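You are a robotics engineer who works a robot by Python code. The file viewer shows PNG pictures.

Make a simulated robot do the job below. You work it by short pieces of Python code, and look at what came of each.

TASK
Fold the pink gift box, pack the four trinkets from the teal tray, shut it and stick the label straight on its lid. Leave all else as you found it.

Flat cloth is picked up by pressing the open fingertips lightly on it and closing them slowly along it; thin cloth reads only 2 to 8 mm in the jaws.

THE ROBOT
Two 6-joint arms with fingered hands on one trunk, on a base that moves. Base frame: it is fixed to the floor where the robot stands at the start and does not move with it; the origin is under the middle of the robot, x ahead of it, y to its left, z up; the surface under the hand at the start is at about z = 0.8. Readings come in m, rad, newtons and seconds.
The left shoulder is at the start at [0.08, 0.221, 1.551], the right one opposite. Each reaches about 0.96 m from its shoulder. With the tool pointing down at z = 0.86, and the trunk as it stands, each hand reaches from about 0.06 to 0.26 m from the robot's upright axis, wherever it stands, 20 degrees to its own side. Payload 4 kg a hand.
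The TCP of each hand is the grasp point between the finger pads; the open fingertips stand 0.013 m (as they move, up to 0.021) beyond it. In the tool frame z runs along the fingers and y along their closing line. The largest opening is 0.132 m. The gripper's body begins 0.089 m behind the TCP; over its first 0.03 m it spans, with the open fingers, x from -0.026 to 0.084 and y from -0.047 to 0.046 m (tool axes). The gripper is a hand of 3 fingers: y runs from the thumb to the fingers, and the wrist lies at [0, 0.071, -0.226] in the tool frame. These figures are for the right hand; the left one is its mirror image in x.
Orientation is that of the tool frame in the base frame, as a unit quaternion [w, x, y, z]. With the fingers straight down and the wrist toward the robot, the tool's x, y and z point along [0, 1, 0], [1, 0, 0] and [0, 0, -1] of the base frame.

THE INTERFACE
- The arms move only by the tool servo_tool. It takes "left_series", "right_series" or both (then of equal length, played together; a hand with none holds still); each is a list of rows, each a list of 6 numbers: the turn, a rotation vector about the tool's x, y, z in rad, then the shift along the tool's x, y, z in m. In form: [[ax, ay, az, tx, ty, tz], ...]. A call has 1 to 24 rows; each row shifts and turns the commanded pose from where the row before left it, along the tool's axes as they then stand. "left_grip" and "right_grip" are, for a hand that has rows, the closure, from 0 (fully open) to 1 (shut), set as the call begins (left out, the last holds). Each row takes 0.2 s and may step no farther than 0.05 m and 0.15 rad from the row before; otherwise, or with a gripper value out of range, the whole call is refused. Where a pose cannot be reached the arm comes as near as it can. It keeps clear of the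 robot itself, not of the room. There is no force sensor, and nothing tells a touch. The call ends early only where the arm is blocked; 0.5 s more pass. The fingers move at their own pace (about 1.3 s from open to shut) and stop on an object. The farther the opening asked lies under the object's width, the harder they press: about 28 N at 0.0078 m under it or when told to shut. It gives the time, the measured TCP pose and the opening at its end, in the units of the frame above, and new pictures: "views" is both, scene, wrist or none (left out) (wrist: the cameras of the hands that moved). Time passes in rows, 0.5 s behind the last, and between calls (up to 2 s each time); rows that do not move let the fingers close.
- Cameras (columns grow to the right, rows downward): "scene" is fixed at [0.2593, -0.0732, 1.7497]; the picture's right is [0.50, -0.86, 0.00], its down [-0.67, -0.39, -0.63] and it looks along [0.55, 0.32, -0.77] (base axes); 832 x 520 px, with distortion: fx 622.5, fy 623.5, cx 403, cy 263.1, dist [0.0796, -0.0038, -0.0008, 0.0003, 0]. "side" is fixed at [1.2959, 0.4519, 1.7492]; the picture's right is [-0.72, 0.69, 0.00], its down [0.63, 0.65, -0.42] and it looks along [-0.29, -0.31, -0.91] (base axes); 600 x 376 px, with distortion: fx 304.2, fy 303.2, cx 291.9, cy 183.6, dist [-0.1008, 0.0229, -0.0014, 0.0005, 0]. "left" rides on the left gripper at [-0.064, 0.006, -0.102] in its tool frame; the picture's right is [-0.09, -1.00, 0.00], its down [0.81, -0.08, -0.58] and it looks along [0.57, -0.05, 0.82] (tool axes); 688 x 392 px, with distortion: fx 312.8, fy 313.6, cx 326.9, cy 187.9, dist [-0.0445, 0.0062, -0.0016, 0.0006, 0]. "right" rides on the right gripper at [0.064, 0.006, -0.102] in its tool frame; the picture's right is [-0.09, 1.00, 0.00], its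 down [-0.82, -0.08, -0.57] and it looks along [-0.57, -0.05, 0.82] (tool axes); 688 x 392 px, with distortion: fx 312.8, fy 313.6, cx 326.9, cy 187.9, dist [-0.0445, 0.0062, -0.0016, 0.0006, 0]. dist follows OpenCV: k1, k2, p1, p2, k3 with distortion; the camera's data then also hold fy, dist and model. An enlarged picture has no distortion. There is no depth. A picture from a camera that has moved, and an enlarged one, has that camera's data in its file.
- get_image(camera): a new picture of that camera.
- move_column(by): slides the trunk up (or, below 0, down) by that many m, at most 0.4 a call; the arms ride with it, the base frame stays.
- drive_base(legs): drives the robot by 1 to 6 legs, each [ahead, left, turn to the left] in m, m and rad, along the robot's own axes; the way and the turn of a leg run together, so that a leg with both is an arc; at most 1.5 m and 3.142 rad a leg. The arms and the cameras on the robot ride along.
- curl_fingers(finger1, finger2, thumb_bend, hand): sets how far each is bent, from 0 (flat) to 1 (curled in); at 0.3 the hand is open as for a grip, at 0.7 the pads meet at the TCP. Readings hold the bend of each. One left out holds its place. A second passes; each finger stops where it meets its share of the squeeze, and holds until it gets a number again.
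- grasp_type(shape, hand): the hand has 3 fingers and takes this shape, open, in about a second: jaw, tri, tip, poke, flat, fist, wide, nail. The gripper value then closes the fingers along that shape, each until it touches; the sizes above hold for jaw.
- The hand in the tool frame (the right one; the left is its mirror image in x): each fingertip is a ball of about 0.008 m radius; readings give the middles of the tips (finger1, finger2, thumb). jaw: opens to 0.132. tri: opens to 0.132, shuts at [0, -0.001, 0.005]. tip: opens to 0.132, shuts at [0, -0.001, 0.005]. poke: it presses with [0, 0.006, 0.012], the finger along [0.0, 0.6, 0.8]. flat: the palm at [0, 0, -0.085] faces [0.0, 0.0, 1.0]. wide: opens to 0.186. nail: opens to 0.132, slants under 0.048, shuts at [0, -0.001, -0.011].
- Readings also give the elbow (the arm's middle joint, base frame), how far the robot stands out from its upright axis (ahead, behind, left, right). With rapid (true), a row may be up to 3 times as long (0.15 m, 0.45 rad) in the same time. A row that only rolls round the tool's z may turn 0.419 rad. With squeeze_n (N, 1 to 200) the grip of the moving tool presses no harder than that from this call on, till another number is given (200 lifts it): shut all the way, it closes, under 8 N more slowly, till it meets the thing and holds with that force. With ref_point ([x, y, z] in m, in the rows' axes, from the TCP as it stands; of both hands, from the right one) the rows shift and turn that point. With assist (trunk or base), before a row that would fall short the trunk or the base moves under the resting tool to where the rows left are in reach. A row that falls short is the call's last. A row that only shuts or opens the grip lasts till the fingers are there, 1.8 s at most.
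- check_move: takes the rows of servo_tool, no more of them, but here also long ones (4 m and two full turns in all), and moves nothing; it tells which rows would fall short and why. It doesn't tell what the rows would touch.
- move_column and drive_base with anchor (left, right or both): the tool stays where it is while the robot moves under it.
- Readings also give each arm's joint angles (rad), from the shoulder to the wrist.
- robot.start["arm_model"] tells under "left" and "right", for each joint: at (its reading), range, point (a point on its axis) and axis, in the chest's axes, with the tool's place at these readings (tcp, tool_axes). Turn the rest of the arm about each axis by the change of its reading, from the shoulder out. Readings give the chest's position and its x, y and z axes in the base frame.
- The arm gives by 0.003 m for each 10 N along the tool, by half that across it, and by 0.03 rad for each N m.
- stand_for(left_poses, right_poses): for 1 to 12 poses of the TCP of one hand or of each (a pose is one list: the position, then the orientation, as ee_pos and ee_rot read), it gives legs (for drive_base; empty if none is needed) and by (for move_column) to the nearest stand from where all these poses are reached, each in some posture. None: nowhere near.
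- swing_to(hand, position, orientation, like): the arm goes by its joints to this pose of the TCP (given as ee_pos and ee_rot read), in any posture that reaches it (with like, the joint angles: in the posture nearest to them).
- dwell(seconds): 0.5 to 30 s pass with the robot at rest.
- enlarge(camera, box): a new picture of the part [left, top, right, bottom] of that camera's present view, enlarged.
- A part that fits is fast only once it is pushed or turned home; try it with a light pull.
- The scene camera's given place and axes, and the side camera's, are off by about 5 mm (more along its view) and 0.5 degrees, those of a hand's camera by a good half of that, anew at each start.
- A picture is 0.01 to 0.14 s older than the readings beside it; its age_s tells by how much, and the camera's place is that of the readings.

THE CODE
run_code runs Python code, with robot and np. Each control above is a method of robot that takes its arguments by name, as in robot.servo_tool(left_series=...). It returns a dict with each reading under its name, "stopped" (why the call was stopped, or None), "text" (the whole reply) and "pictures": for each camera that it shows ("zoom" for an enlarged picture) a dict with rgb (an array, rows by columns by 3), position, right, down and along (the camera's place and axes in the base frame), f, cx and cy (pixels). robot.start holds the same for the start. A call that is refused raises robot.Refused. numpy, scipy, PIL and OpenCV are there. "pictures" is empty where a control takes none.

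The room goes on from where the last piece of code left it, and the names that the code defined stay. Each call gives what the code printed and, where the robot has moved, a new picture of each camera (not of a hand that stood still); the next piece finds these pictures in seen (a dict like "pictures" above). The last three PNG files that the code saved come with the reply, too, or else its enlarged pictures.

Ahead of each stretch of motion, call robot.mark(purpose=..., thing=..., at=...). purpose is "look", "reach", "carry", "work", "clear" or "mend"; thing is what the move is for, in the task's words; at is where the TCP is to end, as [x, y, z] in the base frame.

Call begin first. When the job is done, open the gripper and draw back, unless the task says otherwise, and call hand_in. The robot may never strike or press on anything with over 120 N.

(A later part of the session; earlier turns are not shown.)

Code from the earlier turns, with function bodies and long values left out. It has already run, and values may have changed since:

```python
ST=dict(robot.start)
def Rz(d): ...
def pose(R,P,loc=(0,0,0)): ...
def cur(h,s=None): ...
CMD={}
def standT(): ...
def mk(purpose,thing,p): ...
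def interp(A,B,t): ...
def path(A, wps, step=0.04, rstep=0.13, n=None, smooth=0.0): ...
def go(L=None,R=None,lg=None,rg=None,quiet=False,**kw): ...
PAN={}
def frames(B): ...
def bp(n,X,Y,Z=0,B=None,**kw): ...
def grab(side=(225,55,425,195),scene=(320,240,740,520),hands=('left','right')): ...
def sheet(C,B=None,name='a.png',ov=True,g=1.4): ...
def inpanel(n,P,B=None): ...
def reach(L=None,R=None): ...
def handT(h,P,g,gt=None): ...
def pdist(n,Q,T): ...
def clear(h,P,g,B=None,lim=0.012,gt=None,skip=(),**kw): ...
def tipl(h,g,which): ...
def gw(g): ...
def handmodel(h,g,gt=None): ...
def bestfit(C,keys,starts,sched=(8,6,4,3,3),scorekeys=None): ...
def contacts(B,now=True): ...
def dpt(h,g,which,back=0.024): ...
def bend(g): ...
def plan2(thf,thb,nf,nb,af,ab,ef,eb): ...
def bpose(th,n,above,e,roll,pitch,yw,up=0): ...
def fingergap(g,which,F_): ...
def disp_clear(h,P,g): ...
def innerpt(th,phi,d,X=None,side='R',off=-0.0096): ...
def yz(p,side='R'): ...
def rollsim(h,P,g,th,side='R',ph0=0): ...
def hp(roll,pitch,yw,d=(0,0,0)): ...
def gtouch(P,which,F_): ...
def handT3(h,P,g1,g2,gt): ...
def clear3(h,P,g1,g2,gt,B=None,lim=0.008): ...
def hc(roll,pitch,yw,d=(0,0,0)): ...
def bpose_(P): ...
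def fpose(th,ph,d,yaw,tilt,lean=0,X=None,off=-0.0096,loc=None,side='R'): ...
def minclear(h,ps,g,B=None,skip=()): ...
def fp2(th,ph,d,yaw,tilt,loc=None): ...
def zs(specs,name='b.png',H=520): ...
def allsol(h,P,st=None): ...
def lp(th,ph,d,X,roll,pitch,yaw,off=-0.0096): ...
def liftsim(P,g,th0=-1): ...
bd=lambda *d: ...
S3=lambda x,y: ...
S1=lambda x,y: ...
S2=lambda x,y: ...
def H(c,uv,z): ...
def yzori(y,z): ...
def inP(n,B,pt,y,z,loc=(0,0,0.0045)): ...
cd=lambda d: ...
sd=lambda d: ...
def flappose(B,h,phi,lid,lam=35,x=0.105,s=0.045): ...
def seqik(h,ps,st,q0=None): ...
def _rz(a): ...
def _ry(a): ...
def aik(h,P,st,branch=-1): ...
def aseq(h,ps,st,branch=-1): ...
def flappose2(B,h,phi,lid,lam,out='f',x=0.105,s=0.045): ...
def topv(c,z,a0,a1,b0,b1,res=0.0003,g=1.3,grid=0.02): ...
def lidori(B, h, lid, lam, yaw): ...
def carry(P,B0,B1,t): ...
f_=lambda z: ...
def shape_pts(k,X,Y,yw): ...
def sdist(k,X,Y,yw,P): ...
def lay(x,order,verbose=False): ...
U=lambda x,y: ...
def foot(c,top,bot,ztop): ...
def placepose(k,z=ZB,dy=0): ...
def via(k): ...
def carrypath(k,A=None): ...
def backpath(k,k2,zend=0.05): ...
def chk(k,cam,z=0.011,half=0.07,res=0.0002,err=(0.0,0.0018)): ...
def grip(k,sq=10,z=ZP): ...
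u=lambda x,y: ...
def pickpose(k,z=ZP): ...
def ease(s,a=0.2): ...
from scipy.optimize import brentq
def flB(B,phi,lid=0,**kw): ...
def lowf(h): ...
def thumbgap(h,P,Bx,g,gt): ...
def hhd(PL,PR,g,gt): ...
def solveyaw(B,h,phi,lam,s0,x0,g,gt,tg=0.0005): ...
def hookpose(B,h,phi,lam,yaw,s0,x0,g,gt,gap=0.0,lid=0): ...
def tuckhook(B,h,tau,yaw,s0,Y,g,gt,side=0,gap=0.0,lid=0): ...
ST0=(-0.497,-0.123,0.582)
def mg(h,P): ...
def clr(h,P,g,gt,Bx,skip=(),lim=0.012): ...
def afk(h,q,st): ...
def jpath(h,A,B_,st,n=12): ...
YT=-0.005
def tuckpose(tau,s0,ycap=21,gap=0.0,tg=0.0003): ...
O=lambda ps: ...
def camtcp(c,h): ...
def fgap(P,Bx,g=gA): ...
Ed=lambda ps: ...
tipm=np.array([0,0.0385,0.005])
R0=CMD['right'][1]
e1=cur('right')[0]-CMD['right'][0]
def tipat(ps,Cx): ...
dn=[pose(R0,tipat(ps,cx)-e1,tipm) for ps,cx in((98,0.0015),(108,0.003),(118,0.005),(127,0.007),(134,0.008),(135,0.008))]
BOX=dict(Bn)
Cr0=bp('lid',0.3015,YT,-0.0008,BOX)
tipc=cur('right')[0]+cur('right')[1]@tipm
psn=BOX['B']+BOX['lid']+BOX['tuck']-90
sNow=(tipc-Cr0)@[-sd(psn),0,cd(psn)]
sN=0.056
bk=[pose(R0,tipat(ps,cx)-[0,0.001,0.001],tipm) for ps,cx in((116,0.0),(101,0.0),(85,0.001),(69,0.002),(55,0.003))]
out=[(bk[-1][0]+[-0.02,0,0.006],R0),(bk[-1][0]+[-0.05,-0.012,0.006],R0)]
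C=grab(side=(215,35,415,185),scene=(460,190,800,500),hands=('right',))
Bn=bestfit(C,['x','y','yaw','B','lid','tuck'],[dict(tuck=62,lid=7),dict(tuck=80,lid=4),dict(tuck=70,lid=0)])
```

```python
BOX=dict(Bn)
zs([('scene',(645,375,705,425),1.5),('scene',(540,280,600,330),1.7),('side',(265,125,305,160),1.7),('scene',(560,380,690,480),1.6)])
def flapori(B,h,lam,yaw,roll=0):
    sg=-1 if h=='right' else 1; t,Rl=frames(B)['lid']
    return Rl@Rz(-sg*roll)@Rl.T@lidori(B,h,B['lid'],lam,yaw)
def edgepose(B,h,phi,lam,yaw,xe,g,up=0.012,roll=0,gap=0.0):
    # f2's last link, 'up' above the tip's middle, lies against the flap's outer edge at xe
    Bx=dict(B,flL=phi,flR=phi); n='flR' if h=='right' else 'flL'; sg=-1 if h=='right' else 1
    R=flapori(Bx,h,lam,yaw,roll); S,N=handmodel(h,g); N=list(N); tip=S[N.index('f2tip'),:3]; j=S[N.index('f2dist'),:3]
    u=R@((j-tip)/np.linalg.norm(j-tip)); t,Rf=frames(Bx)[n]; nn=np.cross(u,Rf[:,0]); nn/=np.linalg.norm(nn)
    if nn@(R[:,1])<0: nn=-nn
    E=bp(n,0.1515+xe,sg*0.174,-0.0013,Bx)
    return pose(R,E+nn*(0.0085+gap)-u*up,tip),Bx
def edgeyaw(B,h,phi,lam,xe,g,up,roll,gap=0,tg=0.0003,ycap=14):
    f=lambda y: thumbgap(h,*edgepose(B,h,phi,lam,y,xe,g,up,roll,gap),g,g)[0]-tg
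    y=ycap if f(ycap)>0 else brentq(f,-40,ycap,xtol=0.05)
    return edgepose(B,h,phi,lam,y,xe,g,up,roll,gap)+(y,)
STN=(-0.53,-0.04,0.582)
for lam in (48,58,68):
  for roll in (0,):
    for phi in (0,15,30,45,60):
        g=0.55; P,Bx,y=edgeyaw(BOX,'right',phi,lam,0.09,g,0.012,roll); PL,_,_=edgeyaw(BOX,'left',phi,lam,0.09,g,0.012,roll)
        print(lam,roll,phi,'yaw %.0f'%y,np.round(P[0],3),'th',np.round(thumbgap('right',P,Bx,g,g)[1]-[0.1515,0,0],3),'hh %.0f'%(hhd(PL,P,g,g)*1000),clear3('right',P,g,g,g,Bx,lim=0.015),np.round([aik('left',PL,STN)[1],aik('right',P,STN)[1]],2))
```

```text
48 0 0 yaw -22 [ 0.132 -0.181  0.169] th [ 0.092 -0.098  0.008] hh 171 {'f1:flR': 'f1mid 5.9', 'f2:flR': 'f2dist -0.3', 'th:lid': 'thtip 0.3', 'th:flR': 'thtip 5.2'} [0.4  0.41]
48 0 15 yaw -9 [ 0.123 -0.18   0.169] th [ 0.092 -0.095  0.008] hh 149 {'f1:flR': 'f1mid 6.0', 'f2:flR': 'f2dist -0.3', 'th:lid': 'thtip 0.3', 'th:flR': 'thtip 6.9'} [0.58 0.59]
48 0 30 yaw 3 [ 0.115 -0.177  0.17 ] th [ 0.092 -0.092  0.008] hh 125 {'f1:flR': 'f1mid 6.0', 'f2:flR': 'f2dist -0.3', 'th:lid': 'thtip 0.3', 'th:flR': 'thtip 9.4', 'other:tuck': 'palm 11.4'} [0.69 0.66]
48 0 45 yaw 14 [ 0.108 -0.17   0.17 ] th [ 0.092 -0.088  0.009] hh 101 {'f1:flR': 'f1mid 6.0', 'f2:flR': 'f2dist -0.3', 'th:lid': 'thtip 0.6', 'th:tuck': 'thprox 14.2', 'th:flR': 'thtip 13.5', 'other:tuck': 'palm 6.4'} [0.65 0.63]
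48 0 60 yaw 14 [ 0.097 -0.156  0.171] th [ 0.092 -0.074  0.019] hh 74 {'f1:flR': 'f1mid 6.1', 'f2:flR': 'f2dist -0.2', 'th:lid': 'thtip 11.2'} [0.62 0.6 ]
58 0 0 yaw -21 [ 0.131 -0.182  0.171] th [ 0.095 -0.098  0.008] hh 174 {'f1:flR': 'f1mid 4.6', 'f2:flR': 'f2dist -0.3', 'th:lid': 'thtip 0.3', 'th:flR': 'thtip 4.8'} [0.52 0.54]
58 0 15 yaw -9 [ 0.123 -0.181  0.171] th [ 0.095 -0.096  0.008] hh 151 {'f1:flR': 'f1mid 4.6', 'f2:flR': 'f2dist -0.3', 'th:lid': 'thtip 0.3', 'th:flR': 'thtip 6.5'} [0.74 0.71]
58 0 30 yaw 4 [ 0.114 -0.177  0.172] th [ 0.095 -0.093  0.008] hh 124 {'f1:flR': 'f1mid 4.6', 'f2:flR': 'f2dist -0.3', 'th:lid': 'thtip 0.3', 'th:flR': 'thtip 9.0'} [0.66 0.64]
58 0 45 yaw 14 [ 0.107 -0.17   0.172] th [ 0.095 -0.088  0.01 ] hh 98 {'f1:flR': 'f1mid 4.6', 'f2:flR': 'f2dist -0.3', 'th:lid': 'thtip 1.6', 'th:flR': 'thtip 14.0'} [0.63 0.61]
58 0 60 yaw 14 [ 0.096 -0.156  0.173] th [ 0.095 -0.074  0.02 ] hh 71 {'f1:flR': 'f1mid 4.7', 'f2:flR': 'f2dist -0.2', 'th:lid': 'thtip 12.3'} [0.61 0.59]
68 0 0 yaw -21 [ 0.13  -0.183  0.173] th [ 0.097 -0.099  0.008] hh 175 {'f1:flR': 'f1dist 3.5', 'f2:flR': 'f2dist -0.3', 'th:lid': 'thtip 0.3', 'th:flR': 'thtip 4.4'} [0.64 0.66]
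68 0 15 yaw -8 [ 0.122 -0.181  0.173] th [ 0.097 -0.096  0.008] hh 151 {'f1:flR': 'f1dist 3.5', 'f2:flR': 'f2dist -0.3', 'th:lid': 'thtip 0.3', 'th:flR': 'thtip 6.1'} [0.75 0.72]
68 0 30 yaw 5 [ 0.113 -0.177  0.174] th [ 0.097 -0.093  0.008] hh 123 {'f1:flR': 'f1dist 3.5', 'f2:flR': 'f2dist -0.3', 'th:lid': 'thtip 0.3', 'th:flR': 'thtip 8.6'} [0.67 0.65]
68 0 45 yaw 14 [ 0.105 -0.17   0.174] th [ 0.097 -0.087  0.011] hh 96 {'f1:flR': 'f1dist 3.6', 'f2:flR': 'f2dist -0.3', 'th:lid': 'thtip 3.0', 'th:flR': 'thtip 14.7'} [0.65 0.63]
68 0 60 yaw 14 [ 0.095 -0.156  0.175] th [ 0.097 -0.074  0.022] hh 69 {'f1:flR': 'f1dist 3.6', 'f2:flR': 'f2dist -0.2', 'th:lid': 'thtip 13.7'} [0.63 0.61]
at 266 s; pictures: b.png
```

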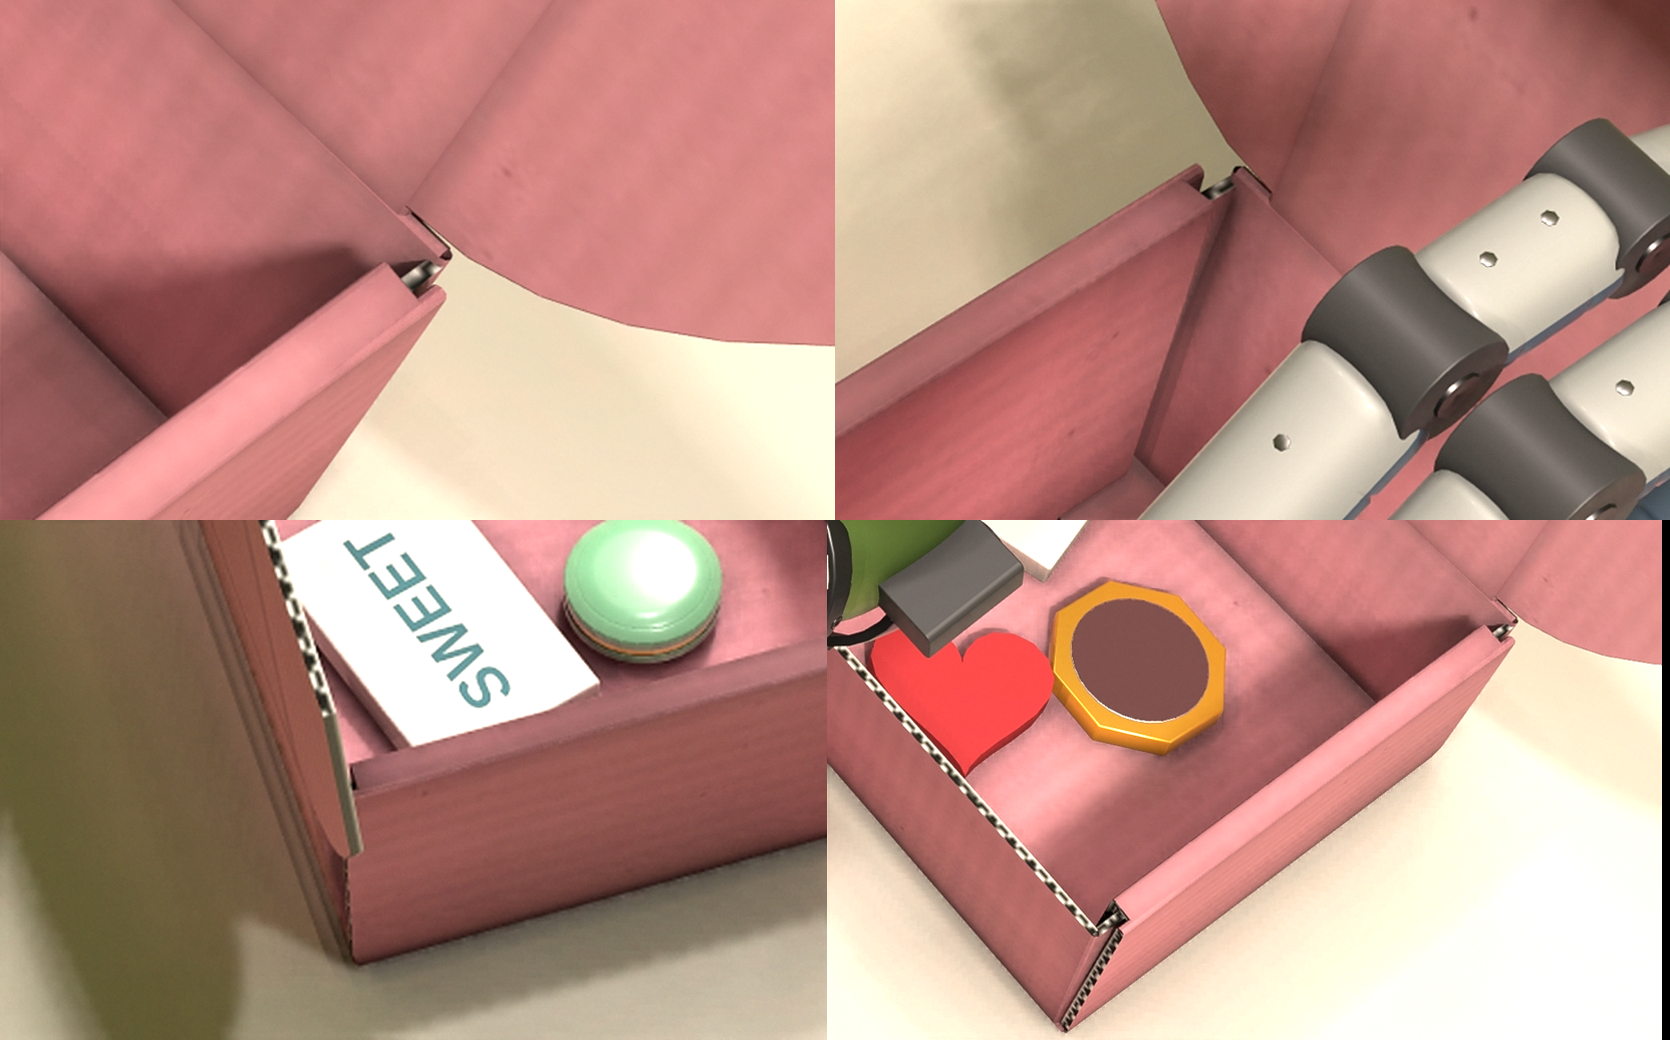

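```python
def pinchpose(B,h,phi=95,lam=48,yaw=0,x0=0.098,s0=0.037):
    Bx=dict(B,flL=phi,flR=phi); n='flR' if h=='right' else 'flL'; sg=-1 if h=='right' else 1
    return pose(flapori(Bx,h,lam,yaw),bp(n,0.1515+x0,sg*(0.1075+s0),-0.0008,Bx),(0,-0.0005,0.0047)),Bx
def down(B,th):
    Bb=np.interp(th,[B['B']+B['lid']-90,25],[B['B'],86.5]); return dict(B,B=Bb,lid=th+90-Bb)
th0=BOX['B']+BOX['lid']-90
for th in (th0,15,30,46,52):
    P,Bx=pinchpose(down(BOX,th),'right'); PL,_=pinchpose(down(BOX,th),'left')
    print('%.0f'%th,np.round(P[0],3),'hh %.0f'%(hhd(PL,P,0.99,0.99)*1000),clr('right',P,0.99,0.99,Bx,('flR',),lim=0.02),clr('right',P,0.7,0.7,Bx,('flR',),lim=0.02))
    print('   ',[np.round([aik('left',PL,s)[1],aik('right',P,s)[1]],2).tolist() for s in(ST0,(-0.50,-0.07,0.582),(-0.50,-0.04,0.582),(-0.53,-0.04,0.582),(-0.55,-0.05,0.582))])
P,Bx=pinchpose(BOX,'right'); PL,_=pinchpose(BOX,'left')
f=lambda ph: float(clear('right',P,0.55,dict(BOX,flR=ph),lim=1,skip=[k for k in PAN if k!='flR'])['flR'].split()[1])
print([(ph,f(ph)) for ph in (55,60,63,66,70)],hhd(PL,P,0.55,0.55),clr('right',P,0.55,0.55,dict(BOX,flR=64),lim=0.02))
```

```text
-3 [ 0.09  -0.15   0.177] hh 107 {} {}
    [[0.51, 0.55], [0.51, 0.51], [0.52, 0.5], [0.61, 0.59], [0.67, 0.65]]
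15 [ 0.055 -0.15   0.162] hh 107 {} {}
    [[0.48, 0.52], [0.48, 0.48], [0.48, 0.47], [0.56, 0.54], [0.6, 0.59]]
30 [ 0.032 -0.149  0.142] hh 107 {} {}
    [[0.6, 0.65], [0.6, 0.61], [0.61, 0.6], [0.67, 0.65], [0.71, 0.7]]
46 [ 0.017 -0.149  0.116] hh 107 {'oR': 'f2dist 17.8', 'sR': 'f2dist 18.2', 'iR': 'f2dist 19.1'} {}
    [[0.78, 0.17], [0.78, 0.6], [0.79, 0.75], [0.86, 0.81], [0.9, 0.8]]
52 [ 0.013 -0.149  0.105] hh 107 {'F': 'thprox 7.7', 'eFR': 'f2dist 12.7', 'oR': 'f2dist 6.7', 'sR': 'f2dist 7.3', 'iR': 'f2dist 8.8'} {'F': 'thprox 7.6', 'eFR': 'f2prox 19.2', 'oR': 'f2tip 13.2', 'sR': 'f2tip 13.9', 'iR': 'f2tip 18.0'}
    [[0.81, 0.02], [0.73, 0.38], [0.61, 0.54], [0.64, 0.59], [0.7, 0.57]]
[(55, -6.6), (60, -0.9), (63, 2.1), (66, 5.0), (70, 8.8)] 0.07715009450648248 {'flR': 'f2tip 3.0'}
at 266 s; pictures: none, as the robot has not moved
```

```python
st=standT()
for yaw in (0,-10,-18):
  for lam in (48,44):
    print('yaw',yaw,'lam',lam)
    for th in (20,35,42,46,50):
        P,Bx=pinchpose(down(BOX,th),'right',yaw=yaw,lam=lam); q,m=aik('right',P,st); Pw=(P[0]-0.09*P[1][:,2],P[1])
        print('  ',th,np.round(q,2),round(m,2),'| back',np.round(aik('right',Pw,st)[0],2),clr('right',P,0.99,0.99,Bx,('flR',),lim=0.012))
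```

```text
yaw 0 lam 48
   20 [-0.46 -0.26  2.02  0.49 -0.55  1.33] 0.54 | back [-0.64 -0.44  2.26  0.14 -0.54  1.68] {}
   35 [-0.52 -0.33  1.85  1.29 -0.17  0.35] 0.71 | back [-0.77 -0.52  2.01 -1.45 -0.09  3.1 ] {}
   42 [-0.54 -0.32  1.73  2.42 -0.21 -0.86] 0.44 | back [-0.81 -0.5   1.85 -2.61 -0.26 -2.09] {}
   46 [-0.54 -0.31  1.65  2.69 -0.31 -1.17] 0.18 | back [-0.82 -0.48  1.74 -2.76 -0.38 -1.98] {}
   50 [-0.54 -0.29  1.57  2.8  -0.42 -1.34] 0.06 | back [-0.82 -0.44  1.63 -2.86 -0.51 -1.92] {'oR': 'f2dist 10.4', 'sR': 'f2dist 11.0'}
yaw 0 lam 44
   20 [-0.45 -0.23  2.05  0.45 -0.65  1.41] 0.52 | back [-0.61 -0.41  2.3   0.18 -0.67  1.69] {}
   35 [-0.51 -0.33  1.9   0.86 -0.22  0.82] 0.67 | back [-0.76 -0.52  2.07 -0.51 -0.15  2.21] {}
   42 [-0.54 -0.33  1.79  1.98 -0.16 -0.38] 0.78 | back [-0.8  -0.52  1.92 -2.29 -0.17 -2.36] {}
   46 [-0.54 -0.33  1.71  2.51 -0.23 -0.95] 0.36 | back [-0.82 -0.5   1.83 -2.61 -0.28 -2.09] {}
   50 [-0.55 -0.31  1.63  2.73 -0.33 -1.22] 0.13 | back [-0.83 -0.47  1.72 -2.75 -0.41 -1.98] {'oR': 'f2dist 11.0', 'sR': 'f2dist 11.5'}
yaw -10 lam 48
   20 [-0.35 -0.25  2.03  0.76 -0.75  0.99] 0.53 | back [-0.44 -0.47  2.29  0.64 -0.72  1.13] {}
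   35 [-0.4  -0.34  1.88  1.23 -0.44  0.3 ] 0.68 | back [-0.55 -0.57  2.06  1.24 -0.28  0.3 ] {}
   42 [-0.41 -0.34  1.77  1.69 -0.39 -0.25] 0.79 | back [-0.58 -0.56  1.91  2.11 -0.26 -0.66] {}
   46 [-0.42 -0.33  1.7   1.96 -0.41 -0.57] 0.82 | back [-0.59 -0.54  1.81  2.46 -0.33 -1.06] {}
   50 [-0.42 -0.32  1.62  2.18 -0.47 -0.84] 0.68 | back [-0.6  -0.51  1.7   2.64 -0.43 -1.3 ] {'F': 'thprox 9.7'}
yaw -10 lam 44
   20 [-0.34 -0.23  2.06  0.69 -0.83  1.1 ] 0.51 | back [-0.43 -0.43  2.32  0.57 -0.84  1.25] {}
   35 [-0.4  -0.33  1.93  1.03 -0.48  0.55] 0.64 | back [-0.55 -0.56  2.12  0.9  -0.33  0.69] {}
   42 [-0.42 -0.35  1.83  1.44 -0.38  0.05] 0.74 | back [-0.59 -0.57  1.98  1.66 -0.21 -0.16] {}
   46 [-0.43 -0.34  1.76  1.73 -0.37 -0.3 ] 0.81 | back [-0.61 -0.55  1.89  2.24 -0.23 -0.79] {}
   50 [-0.43 -0.33  1.68  2.01 -0.4  -0.63] 0.82 | back [-0.62 -0.53  1.79  2.58 -0.32 -1.18] {}
yaw -18 lam 48
   20 [-0.26 -0.23  2.03  0.88 -0.93  0.82] 0.54 | back [-0.28 -0.45  2.3   0.84 -0.95  0.87] {}
   35 [-0.3  -0.33  1.9   1.19 -0.65  0.27] 0.66 | back [-0.35 -0.57  2.09  1.24 -0.59  0.21] {}
   42 [-0.32 -0.34  1.8   1.45 -0.58 -0.11] 0.76 | back [-0.38 -0.57  1.95  1.6  -0.51 -0.26] {}
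   46 [-0.32 -0.34  1.74  1.63 -0.57 -0.34] 0.81 | back [-0.39 -0.56  1.86  1.82 -0.52 -0.55] {}
   50 [-0.33 -0.33  1.67  1.81 -0.58 -0.58] 0.83 | back [-0.39 -0.53  1.76  2.02 -0.55 -0.81] {'F': 'thprox 7.4'}
yaw -18 lam 44
   20 [-0.27 -0.21  2.05  0.81 -1.    0.93] 0.51 | back [-0.28 -0.41  2.33  0.76 -1.04  1.01] {}
   35 [-0.31 -0.33  1.94  1.05 -0.68  0.45] 0.62 | back [-0.37 -0.57  2.15  1.05 -0.61  0.45] {}
   42 [-0.33 -0.35  1.85  1.29 -0.58  0.11] 0.71 | back [-0.41 -0.58  2.02  1.38 -0.49  0.01] {}
   46 [-0.34 -0.35  1.79  1.46 -0.54 -0.13] 0.77 | back [-0.42 -0.58  1.94  1.63 -0.46 -0.3 ] {}
   50 [-0.34 -0.34  1.72  1.65 -0.53 -0.38] 0.81 | back [-0.43 -0.56  1.84  1.88 -0.46 -0.61] {'F': 'thprox 11.2'}
at 266 s; pictures: none, as the robot has not moved
```

```python
def pinchpose(B,h,phi=94,lam=48,psi=-18,x0=0.096,s0=0.037):
    Bx=dict(B,flL=phi,flR=phi); n='flR' if h=='right' else 'flL'; sg=-1 if h=='right' else 1
    t,Rf=frames(Bx)[n]
    z=np.array([-cd(lam),-sg*sd(lam),0]); y=np.array([0,0,-1.0])
    z2=z*cd(psi)+y*sd(psi); y2=y*cd(psi)-z*sd(psi)
    return pose(Rf@yzori(y2,z2),bp(n,0.1515+x0,sg*(0.1075+s0),-0.0008,Bx),(0,-0.0005,0.0047)),Bx
G_=0.55; XE=0.084; LAM=55
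HK={h:edgeyaw(BOX,h,0,LAM,XE,G_,0.012,0,gap=0.0015,tg=0.0015)[0] for h in('left','right')}
nrm=frames(BOX)['lid'][1][:,2]
PRE={h:(HK[h][0]+0.048*nrm+[0,0.003*(1 if h=='left' else -1),0],HK[h][1]) for h in HK}
gO=0.22
for h in HK:
    print(h,np.round(HK[h][0],3),minclear(h,[interp(PRE[h],HK[h],k/6) for k in range(7)],gO),clr(h,HK[h],G_,G_,BOX))
J=jpath('right',CMD['right'],PRE['right'],st)
midR=[(interp(CMD['right'],PRE['right'],(k+1)/12)[0]+np.array([-0.03,0,0])*np.sin(np.pi*(k+1)/12),p[1]) for k,p in enumerate(J)]
psR=path(CMD['right'],midR,step=0.04,rstep=0.14); psL=path(CMD['left'],[PRE['left']],n=len(psR))
print(len(psR),minclear('right',psR,gO),minclear('left',psL,gO),aseq('right',psR,st)[0],aseq('left',psL,st)[0],min(hhd(a,b,gO,gO) for a,b in zip(psL,psR)),reach(psL,psR))
for th in (th0,20,35,46):
    P,Bx=pinchpose(down(BOX,th),'right'); PL,_=pinchpose(down(BOX,th),'left'); print(th,np.round(aik('right',P,st)[0],2),np.round(aik('left',PL,st)[0],2),clr('right',P,0.99,0.99,Bx,lim=0.015))
P,Bx=pinchpose(BOX,'right')
f=lambda ph: float(clear('right',P,0.55,dict(BOX,flR=ph),lim=1,skip=[k for k in PAN if k!='flR'])['flR'].split()[1])
print([(ph,f(ph)) for ph in (50,55,60,63,66,70)],clr('right',P,0.55,0.55,dict(BOX,flR=60),lim=0.02))
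```

```text
left [0.136 0.09  0.164] {'flL': (5.9, 'f1tip', 2), 'lid': (10.2, 'thtip', 6)} {'lid': 'thtip 1.5', 'flL': 'f2dist 1.2'}
right [ 0.131 -0.182  0.164] {'flR': (5.9, 'f1tip', 2), 'lid': (10.2, 'thtip', 6)} {'lid': 'thtip 1.5', 'flR': 'f2dist 1.2'}
13 {'tuck': (12.7, 'f1tip', 5), 'flR': (10.5, 'f1tip', 12)} {'flL': (10.6, 'f1tip', 12)} 0.40366122216444156 0.2417386660758365 0.09997364063041708 every row is in reach
-3.332063916257212 [-0.18  0.01  1.98  0.89 -1.18  1.41] [ 0.24  0.05  1.93  1.13 -1.53  1.17] {'flR': 'thtip -0.3'}
20 [-0.24 -0.26  1.97  1.16 -0.79  0.74] [ 0.31 -0.21  1.93  1.35 -1.35  0.54] {'flR': 'thtip -0.3'}
35 [-0.27 -0.32  1.81  1.62 -0.67  0.04] [ 0.35 -0.27  1.77  1.56 -1.33  0.06] {'flR': 'thtip -0.3'}
46 [-0.28 -0.3   1.63  1.98 -0.73 -0.5 ] [ 0.36 -0.26  1.59  1.7  -1.38 -0.29] {'flR': 'thtip -0.3'}
[(50, -7.8), (55, -3.3), (60, 1.1), (63, 3.7), (66, 6.3), (70, 9.6)] {'flR': 'f2tip 1.1'}
at 266 s; pictures: scene, side
```

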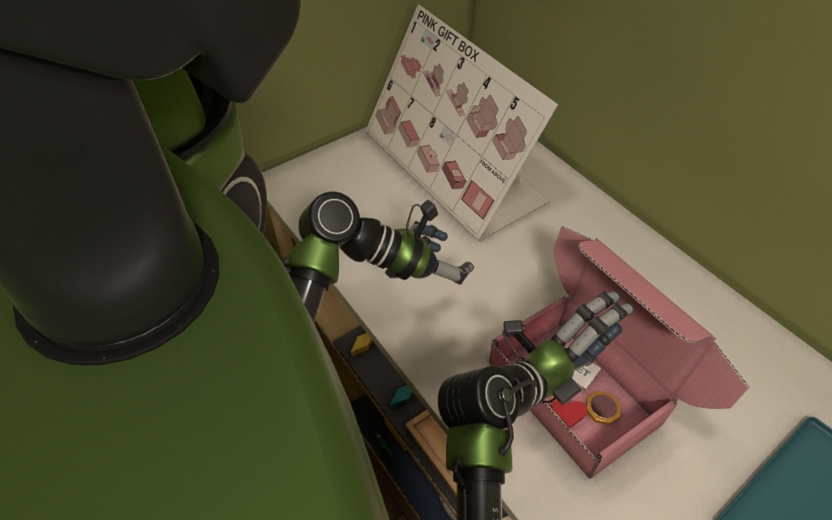

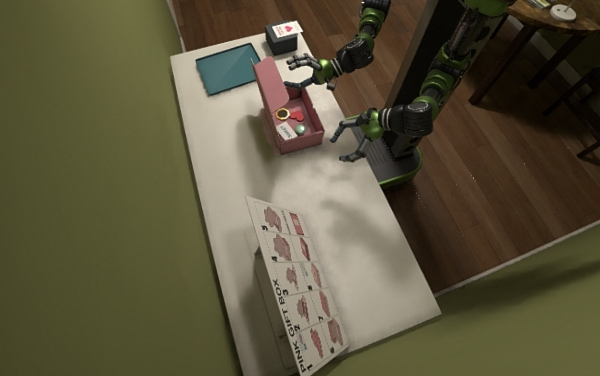

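```python
gO=0.14
print(minclear('right',psR,gO),minclear('left',psL,gO))
mk('reach','pink gift box: dust flaps of the lid',HK['right'][0])
go(psL,psR,lg=gw(gO),rg=gO,squeeze_n=15)
C=grab(side=(215,35,415,185),scene=(460,190,800,500))
Bn=bestfit(C,['x','y','yaw','B','lid','tuck','flL','flR'],[{}]); sheet(C,Bn)
```

```text
{'tuck': (13.3, 'f1tip', 6), 'flR': (13.5, 'f1tip', 12)} {'flL': (13.5, 'f1tip', 12)}
NOTE ["left joints allow a turn about the tool's z of: [0.698, -1.92]", "right joints allow a turn about the tool's z of: [1.396, -4.363]"]
left [0.0885 0.0947 0.1661] yaw,tilt,lean [ 66.5  -1.4 -51.6] gap 0.1135  err(mm) [ 0.1  1.2 -0.8] rot [0.6 0.1 0.1]
   tips [[0.1265, 0.1497, 0.1712], [0.113, 0.1536, 0.1519], [0.0638, 0.0339, 0.1641]] q [ 0.344  0.082  1.876  1.129 -1.772  0.815]
right [ 0.0825 -0.1842  0.1652] yaw,tilt,lean [-68.8  -1.8  52.2] gap 0.1134  err(mm) [-0.7  0.3 -1.7] rot [-0.1 -0.3  0.2]
   tips [[0.1176, -0.2394, 0.1706], [0.1043, -0.2449, 0.1506], [0.0604, -0.1222, 0.1637]] q [-0.058 -0.014  1.983  0.969 -1.414  1.026]
t 269.7 stand [-0.495 -0.124  0.582  0.164] stopped None
{'x': 0.0378, 'y': -0.0443, 'yaw': -0.6, 'B': 83.3, 'lid': 2.0, 'tuck': 70.0, 'flL': 2.0, 'flR': 3.3} n [718, 782, 584, 515] med 1.06
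at 270 s; pictures: scene, right, left, side, a.png
```

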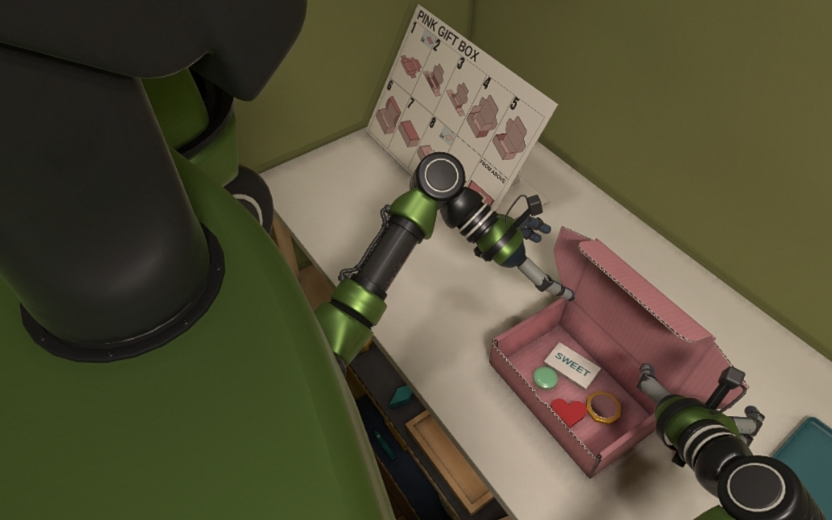

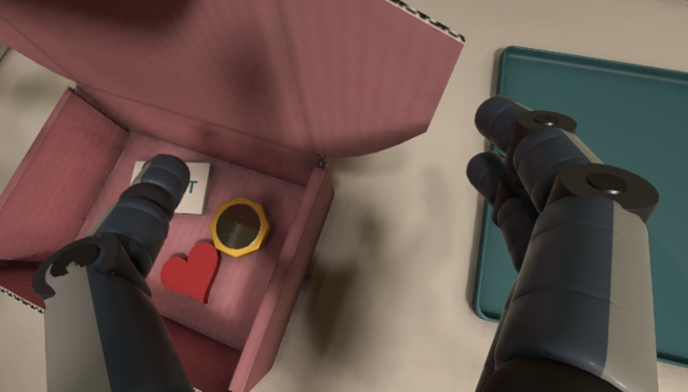

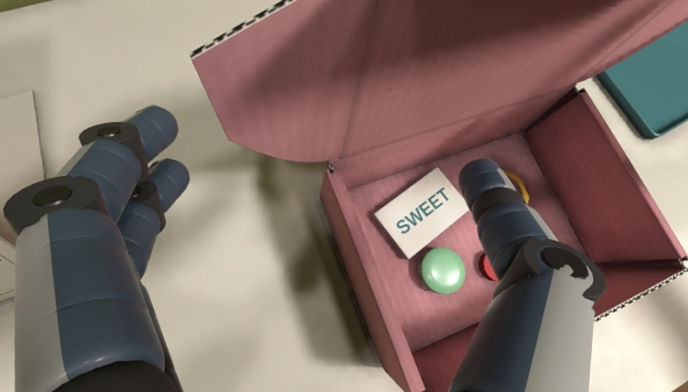

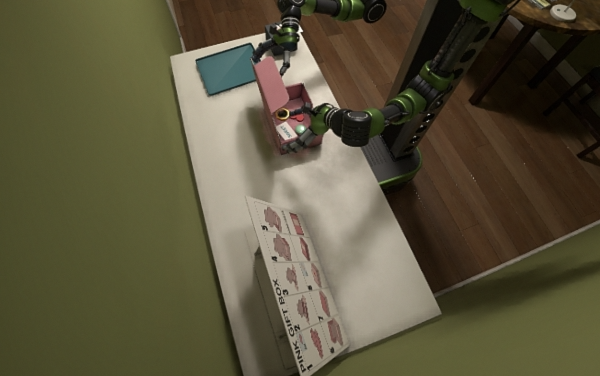

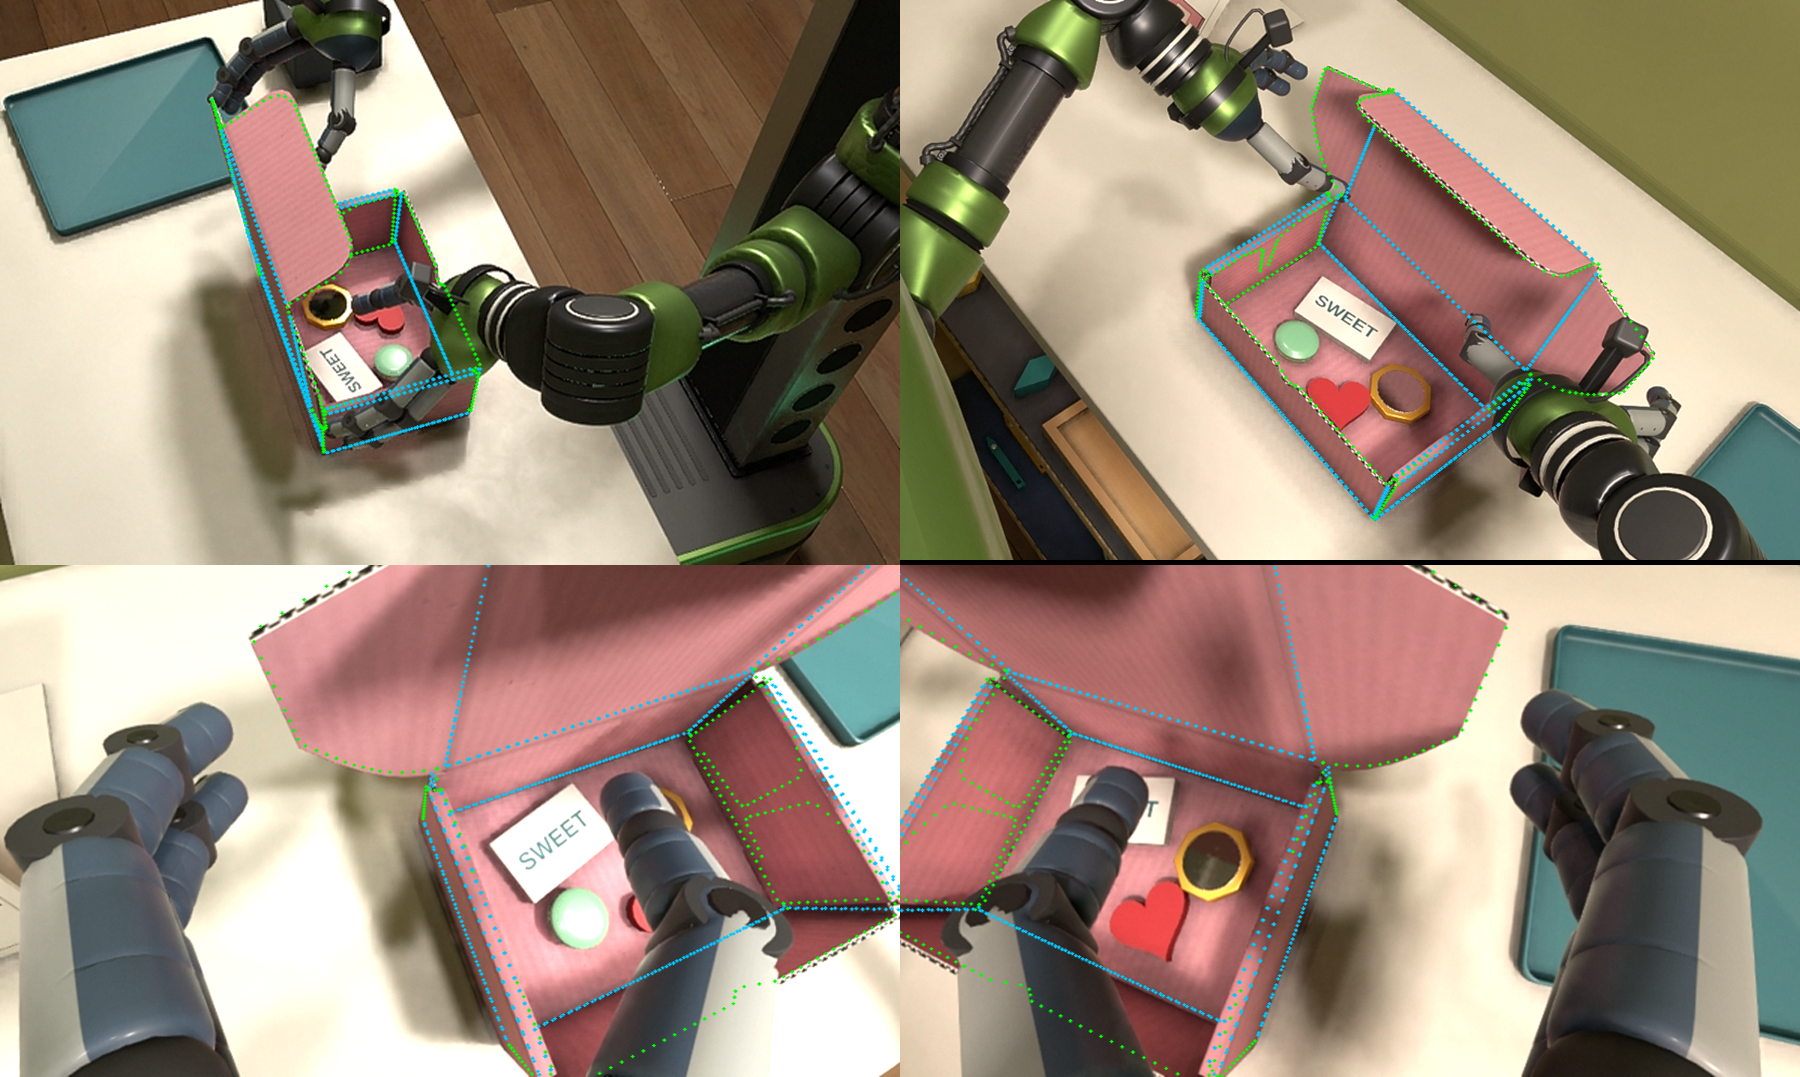

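```python
BOX=dict(Bn,flL=0,flR=0); BOX=bestfit(C,['x','y','yaw','B','lid','tuck'],[{}])
HS=('left','right'); XE=0.083
HK={h:edgeyaw(BOX,h,0,LAM,XE,G_,0.013,0,gap=0.001,tg=0.001)[0] for h in HS}
ARC={h:[] for h in HS}
for phi in np.linspace(6,55,8):
    up_=np.interp(phi,[0,55],[0.0135,0.0145])
    for h in HS:
        P,Bx,y=edgeyaw(BOX,h,phi,LAM,XE,G_,up_,0,ycap=20); ARC[h].append(P)
    print('%.0f yaw %.0f'%(phi,y),np.round(P[0],3),'hh %.0f'%(hhd(ARC['left'][-1],P,G_,G_)*1000),clear3('right',P,G_,G_,G_,Bx,lim=0.012),np.round(inpanel('flR',P[0]+P[1]@tipl('right',G_,'f2'),Bx)-[0.1515,-0.1075,0],4))
PI={h:pinchpose(BOX,h,x0=0.094,s0=0.038)[0] for h in HS}
TR={h:[interp(ARC[h][-1],PI[h],k/5) for k in range(1,6)] for h in HS}
def flang(h,P,g,B):
    n='flR' if h=='right' else 'flL'; Q,r_,N=handT(h,P,g); m=np.array([x[0]=='f' for x in N])
    for ph in np.arange(130,0,-0.5):
        if (pdist(n,Q[m],frames(dict(B,**{n:ph})))[0]-r_[m]).min()<0: return ph
for P in TR['right']:
    ph=flang('right',P,G_,BOX); print(ph,np.round(inpanel('flR',P[0]+P[1]@tipl('right',G_,'f2'),dict(BOX,flR=ph))-[0.1515,-0.1075,0],4),thumbgap('right',P,BOX,G_,G_)[0])
APP={h:path(CMD[h],[HK[h]],n=3) for h in HS}
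print([minclear(h,APP[h],gO) for h in HS],reach(APP['left']+ARC['left']+TR['left'],APP['right']+ARC['right']+TR['right']))
```

```text
{'x': 0.0379, 'y': -0.0444, 'yaw': -0.5, 'B': 85.5, 'lid': -1.2, 'tuck': 70.9} n [718, 777, 574, 510] med 0.99
6 yaw -17 [ 0.127 -0.179  0.163] hh 165 {'f1:flR': 'f1mid 4.6', 'f2:flR': 'f2dist -0.2', 'th:lid': 'thtip 0.3', 'th:flR': 'thtip 6.3'} [ 0.076  -0.0622 -0.0151]
13 yaw -11 [ 0.123 -0.179  0.163] hh 153 {'f1:flR': 'f1mid 4.6', 'f2:flR': 'f2dist -0.2', 'th:lid': 'thtip 0.3', 'th:flR': 'thtip 7.2'} [ 0.0759 -0.0619 -0.015 ]
20 yaw -6 [ 0.12  -0.177  0.163] hh 141 {'f1:flR': 'f1mid 4.5', 'f2:flR': 'f2dist -0.2', 'th:lid': 'thtip 0.3', 'th:flR': 'thtip 8.3'} [ 0.0758 -0.0615 -0.015 ]
27 yaw -0 [ 0.116 -0.176  0.164] hh 129 {'f1:flR': 'f1mid 4.5', 'f2:flR': 'f2dist -0.2', 'th:lid': 'thtip 0.3', 'th:flR': 'thtip 9.6'} [ 0.0758 -0.061  -0.0149]
34 yaw 5 [ 0.112 -0.173  0.164] hh 117 {'f1:flR': 'f1mid 4.5', 'f2:flR': 'f2dist -0.2', 'th:lid': 'thtip 0.3', 'th:flR': 'thtip 11.2'} [ 0.0757 -0.0606 -0.0148]
41 yaw 10 [ 0.109 -0.17   0.164] hh 105 {'f1:flR': 'f1mid 4.4', 'f2:flR': 'f2dist -0.2', 'th:lid': 'thtip 0.3'} [ 0.0756 -0.06   -0.0147]
48 yaw 15 [ 0.106 -0.167  0.165] hh 93 {'f1:flR': 'f1mid 4.4', 'f2:flR': 'f2dist -0.2', 'th:lid': 'thtip 0.3'} [ 0.0756 -0.0594 -0.0145]
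55 yaw 20 [ 0.103 -0.163  0.165] hh 75 {'f1:flR': 'f1mid 4.4', 'f2:flR': 'f2dist -0.3', 'th:lid': 'thtip 0.3'} [ 0.0755 -0.0587 -0.0142]
54.5 [ 0.0759 -0.0579 -0.0126] 0.0072901761642510075
54.5 [ 0.0763 -0.0566 -0.0113] 0.014393763693701465
55.0 [ 0.0765 -0.0551 -0.0101] 0.021561005703443596
56.5 [ 0.0768 -0.0532 -0.0095] 0.028741231286660618
59.0 [ 0.077  -0.0512 -0.0092] 0.03588360269608946
[{'flL': (11.1, 'f1dist', 0), 'lid': (11.7, 'thtip', 2)}, {'flR': (11.6, 'f1tip', 0), 'lid': (11.7, 'thtip', 2)}] every row is in reach
at 270 s; pictures: scene, side
```

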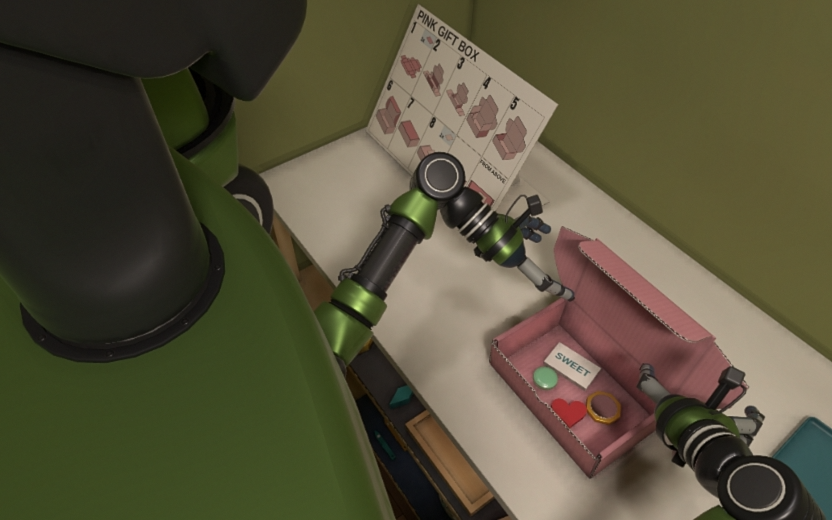

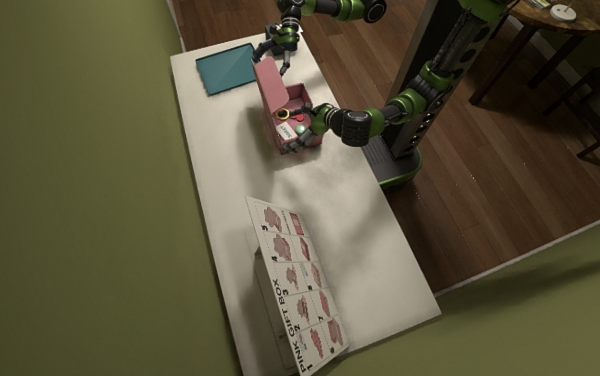

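```python
OF={'left':np.array([0.0005,-0.001,0.001]),'right':np.array([0.001,0,0.0015])}
OO=lambda h,ps:[(p+OF[h],R) for p,R in ps]
go(OO('left',APP['left']),OO('right',APP['right']),quiet=True)
go(OO('left',[HK['left']]),OO('right',[HK['right']]),lg=gw(G_),rg=G_)
for h in HS: print(clr(h,cur(h),G_,G_,BOX),ST[h+'_fingertips'])
zs([('left',(0,0,688,392),1.4),('right',(0,0,688,392),1.5)])
```

```text
NOTE ["left joints allow a turn about the tool's z of: [0.873, -1.92]", "right joints allow a turn about the tool's z of: [1.396, -4.363]"]
NOTE ["left joints allow a turn about the tool's z of: [0.873, -1.92]", "right joints allow a turn about the tool's z of: [1.396, -4.363]"]
left [0.1334 0.09   0.1634] yaw,tilt,lean [ 69.2  -3.7 -49.6] gap 0.0593  err(mm) [ 0.1  1.1 -0.4] rot [-0.1  0.1 -0.1]
   tips [[0.1594, 0.12, 0.1673], [0.1455, 0.126, 0.1498], [0.1207, 0.0527, 0.1623]] q [ 0.295  0.197  1.74   1.107 -1.73   0.859]
right [ 0.1305 -0.1817  0.1644] yaw,tilt,lean [-70.4  -3.7  49.6] gap 0.0602  err(mm) [-1.1 -1.6  0.1] rot [ 0.1  0.2 -0.2]
   tips [[0.1557, -0.2115, 0.1684], [0.1412, -0.2177, 0.1505], [0.1183, -0.1446, 0.1636]] q [-0.056  0.129  1.827  0.967 -1.435  1.054]
t 273.2 stand [-0.496 -0.123  0.582  0.164] stopped None
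{'lid': 'thtip 0.6', 'flL': 'f2dist 1.3'} [[-0.0118, 0.0378, 0.0054], [0.0113, 0.0384, 0.0052], [-0.0001, -0.0391, 0.0044]]
{'lid': 'thtip 1.1', 'flR': 'f2dist 1.3'} [[0.0119, 0.037, 0.0055], [-0.0119, 0.0379, 0.0051], [0.0, -0.0389, 0.0038]]
at 273 s; pictures: scene, right, left, side, b.png
```

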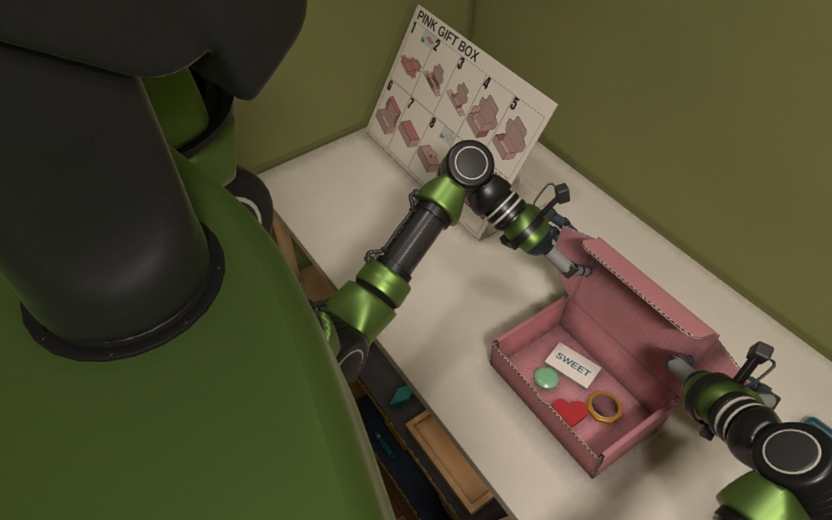

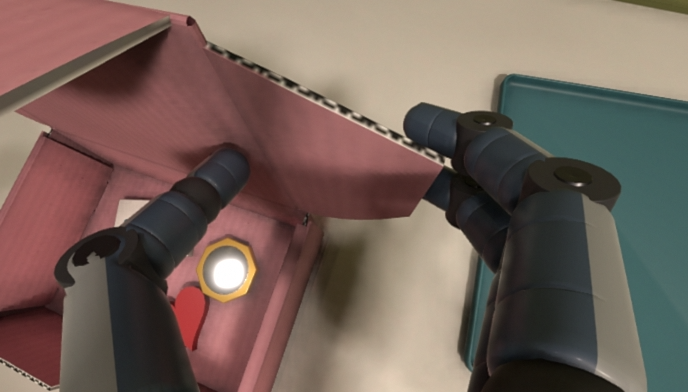

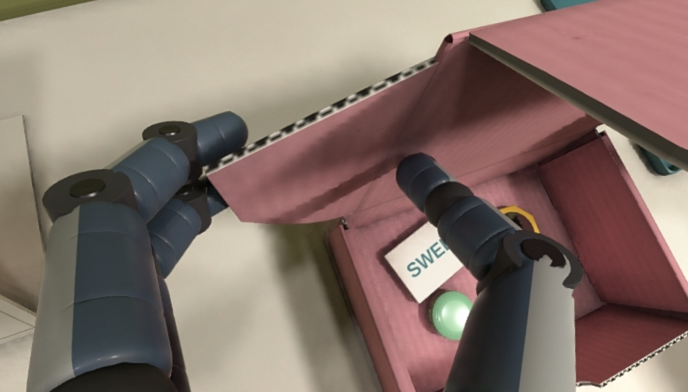

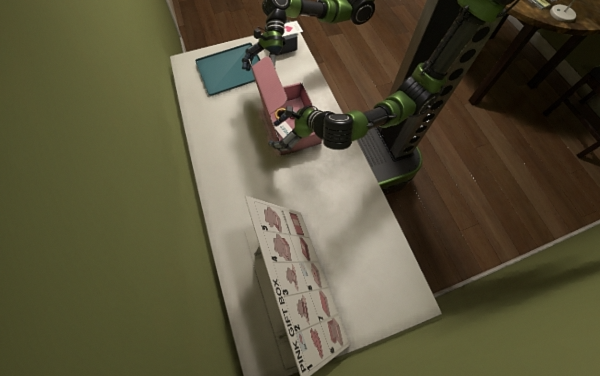

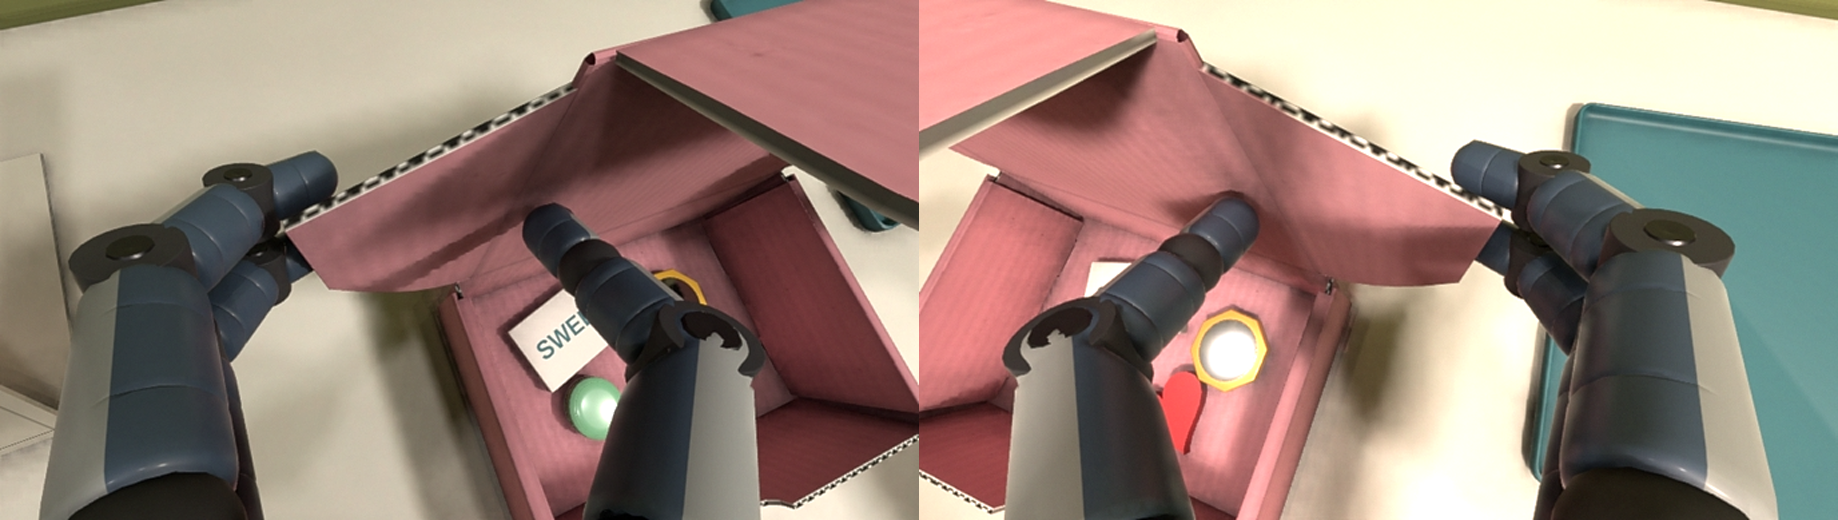

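```python
C=grab(side=(215,35,415,185),scene=(460,190,800,500))
Bn=bestfit(C,['x','y','yaw','B','lid','tuck'],[{},dict(y=-0.048,yaw=0.5,x=0.04)]); sheet(C,Bn)
for h in HS: print(clr(h,cur(h),G_,G_,Bn))
```

```text
{'x': 0.04, 'y': -0.0454, 'yaw': 0.0, 'B': 87.0, 'lid': -5.1, 'tuck': 71.0} n [650, 804, 459, 416] med 0.92
{'lid': 'thtip 3.5', 'flL': 'f2dist -0.3'}
{'lid': 'thtip 5.7', 'flR': 'f2dist -2.7'}
at 273 s; pictures: a.png
```

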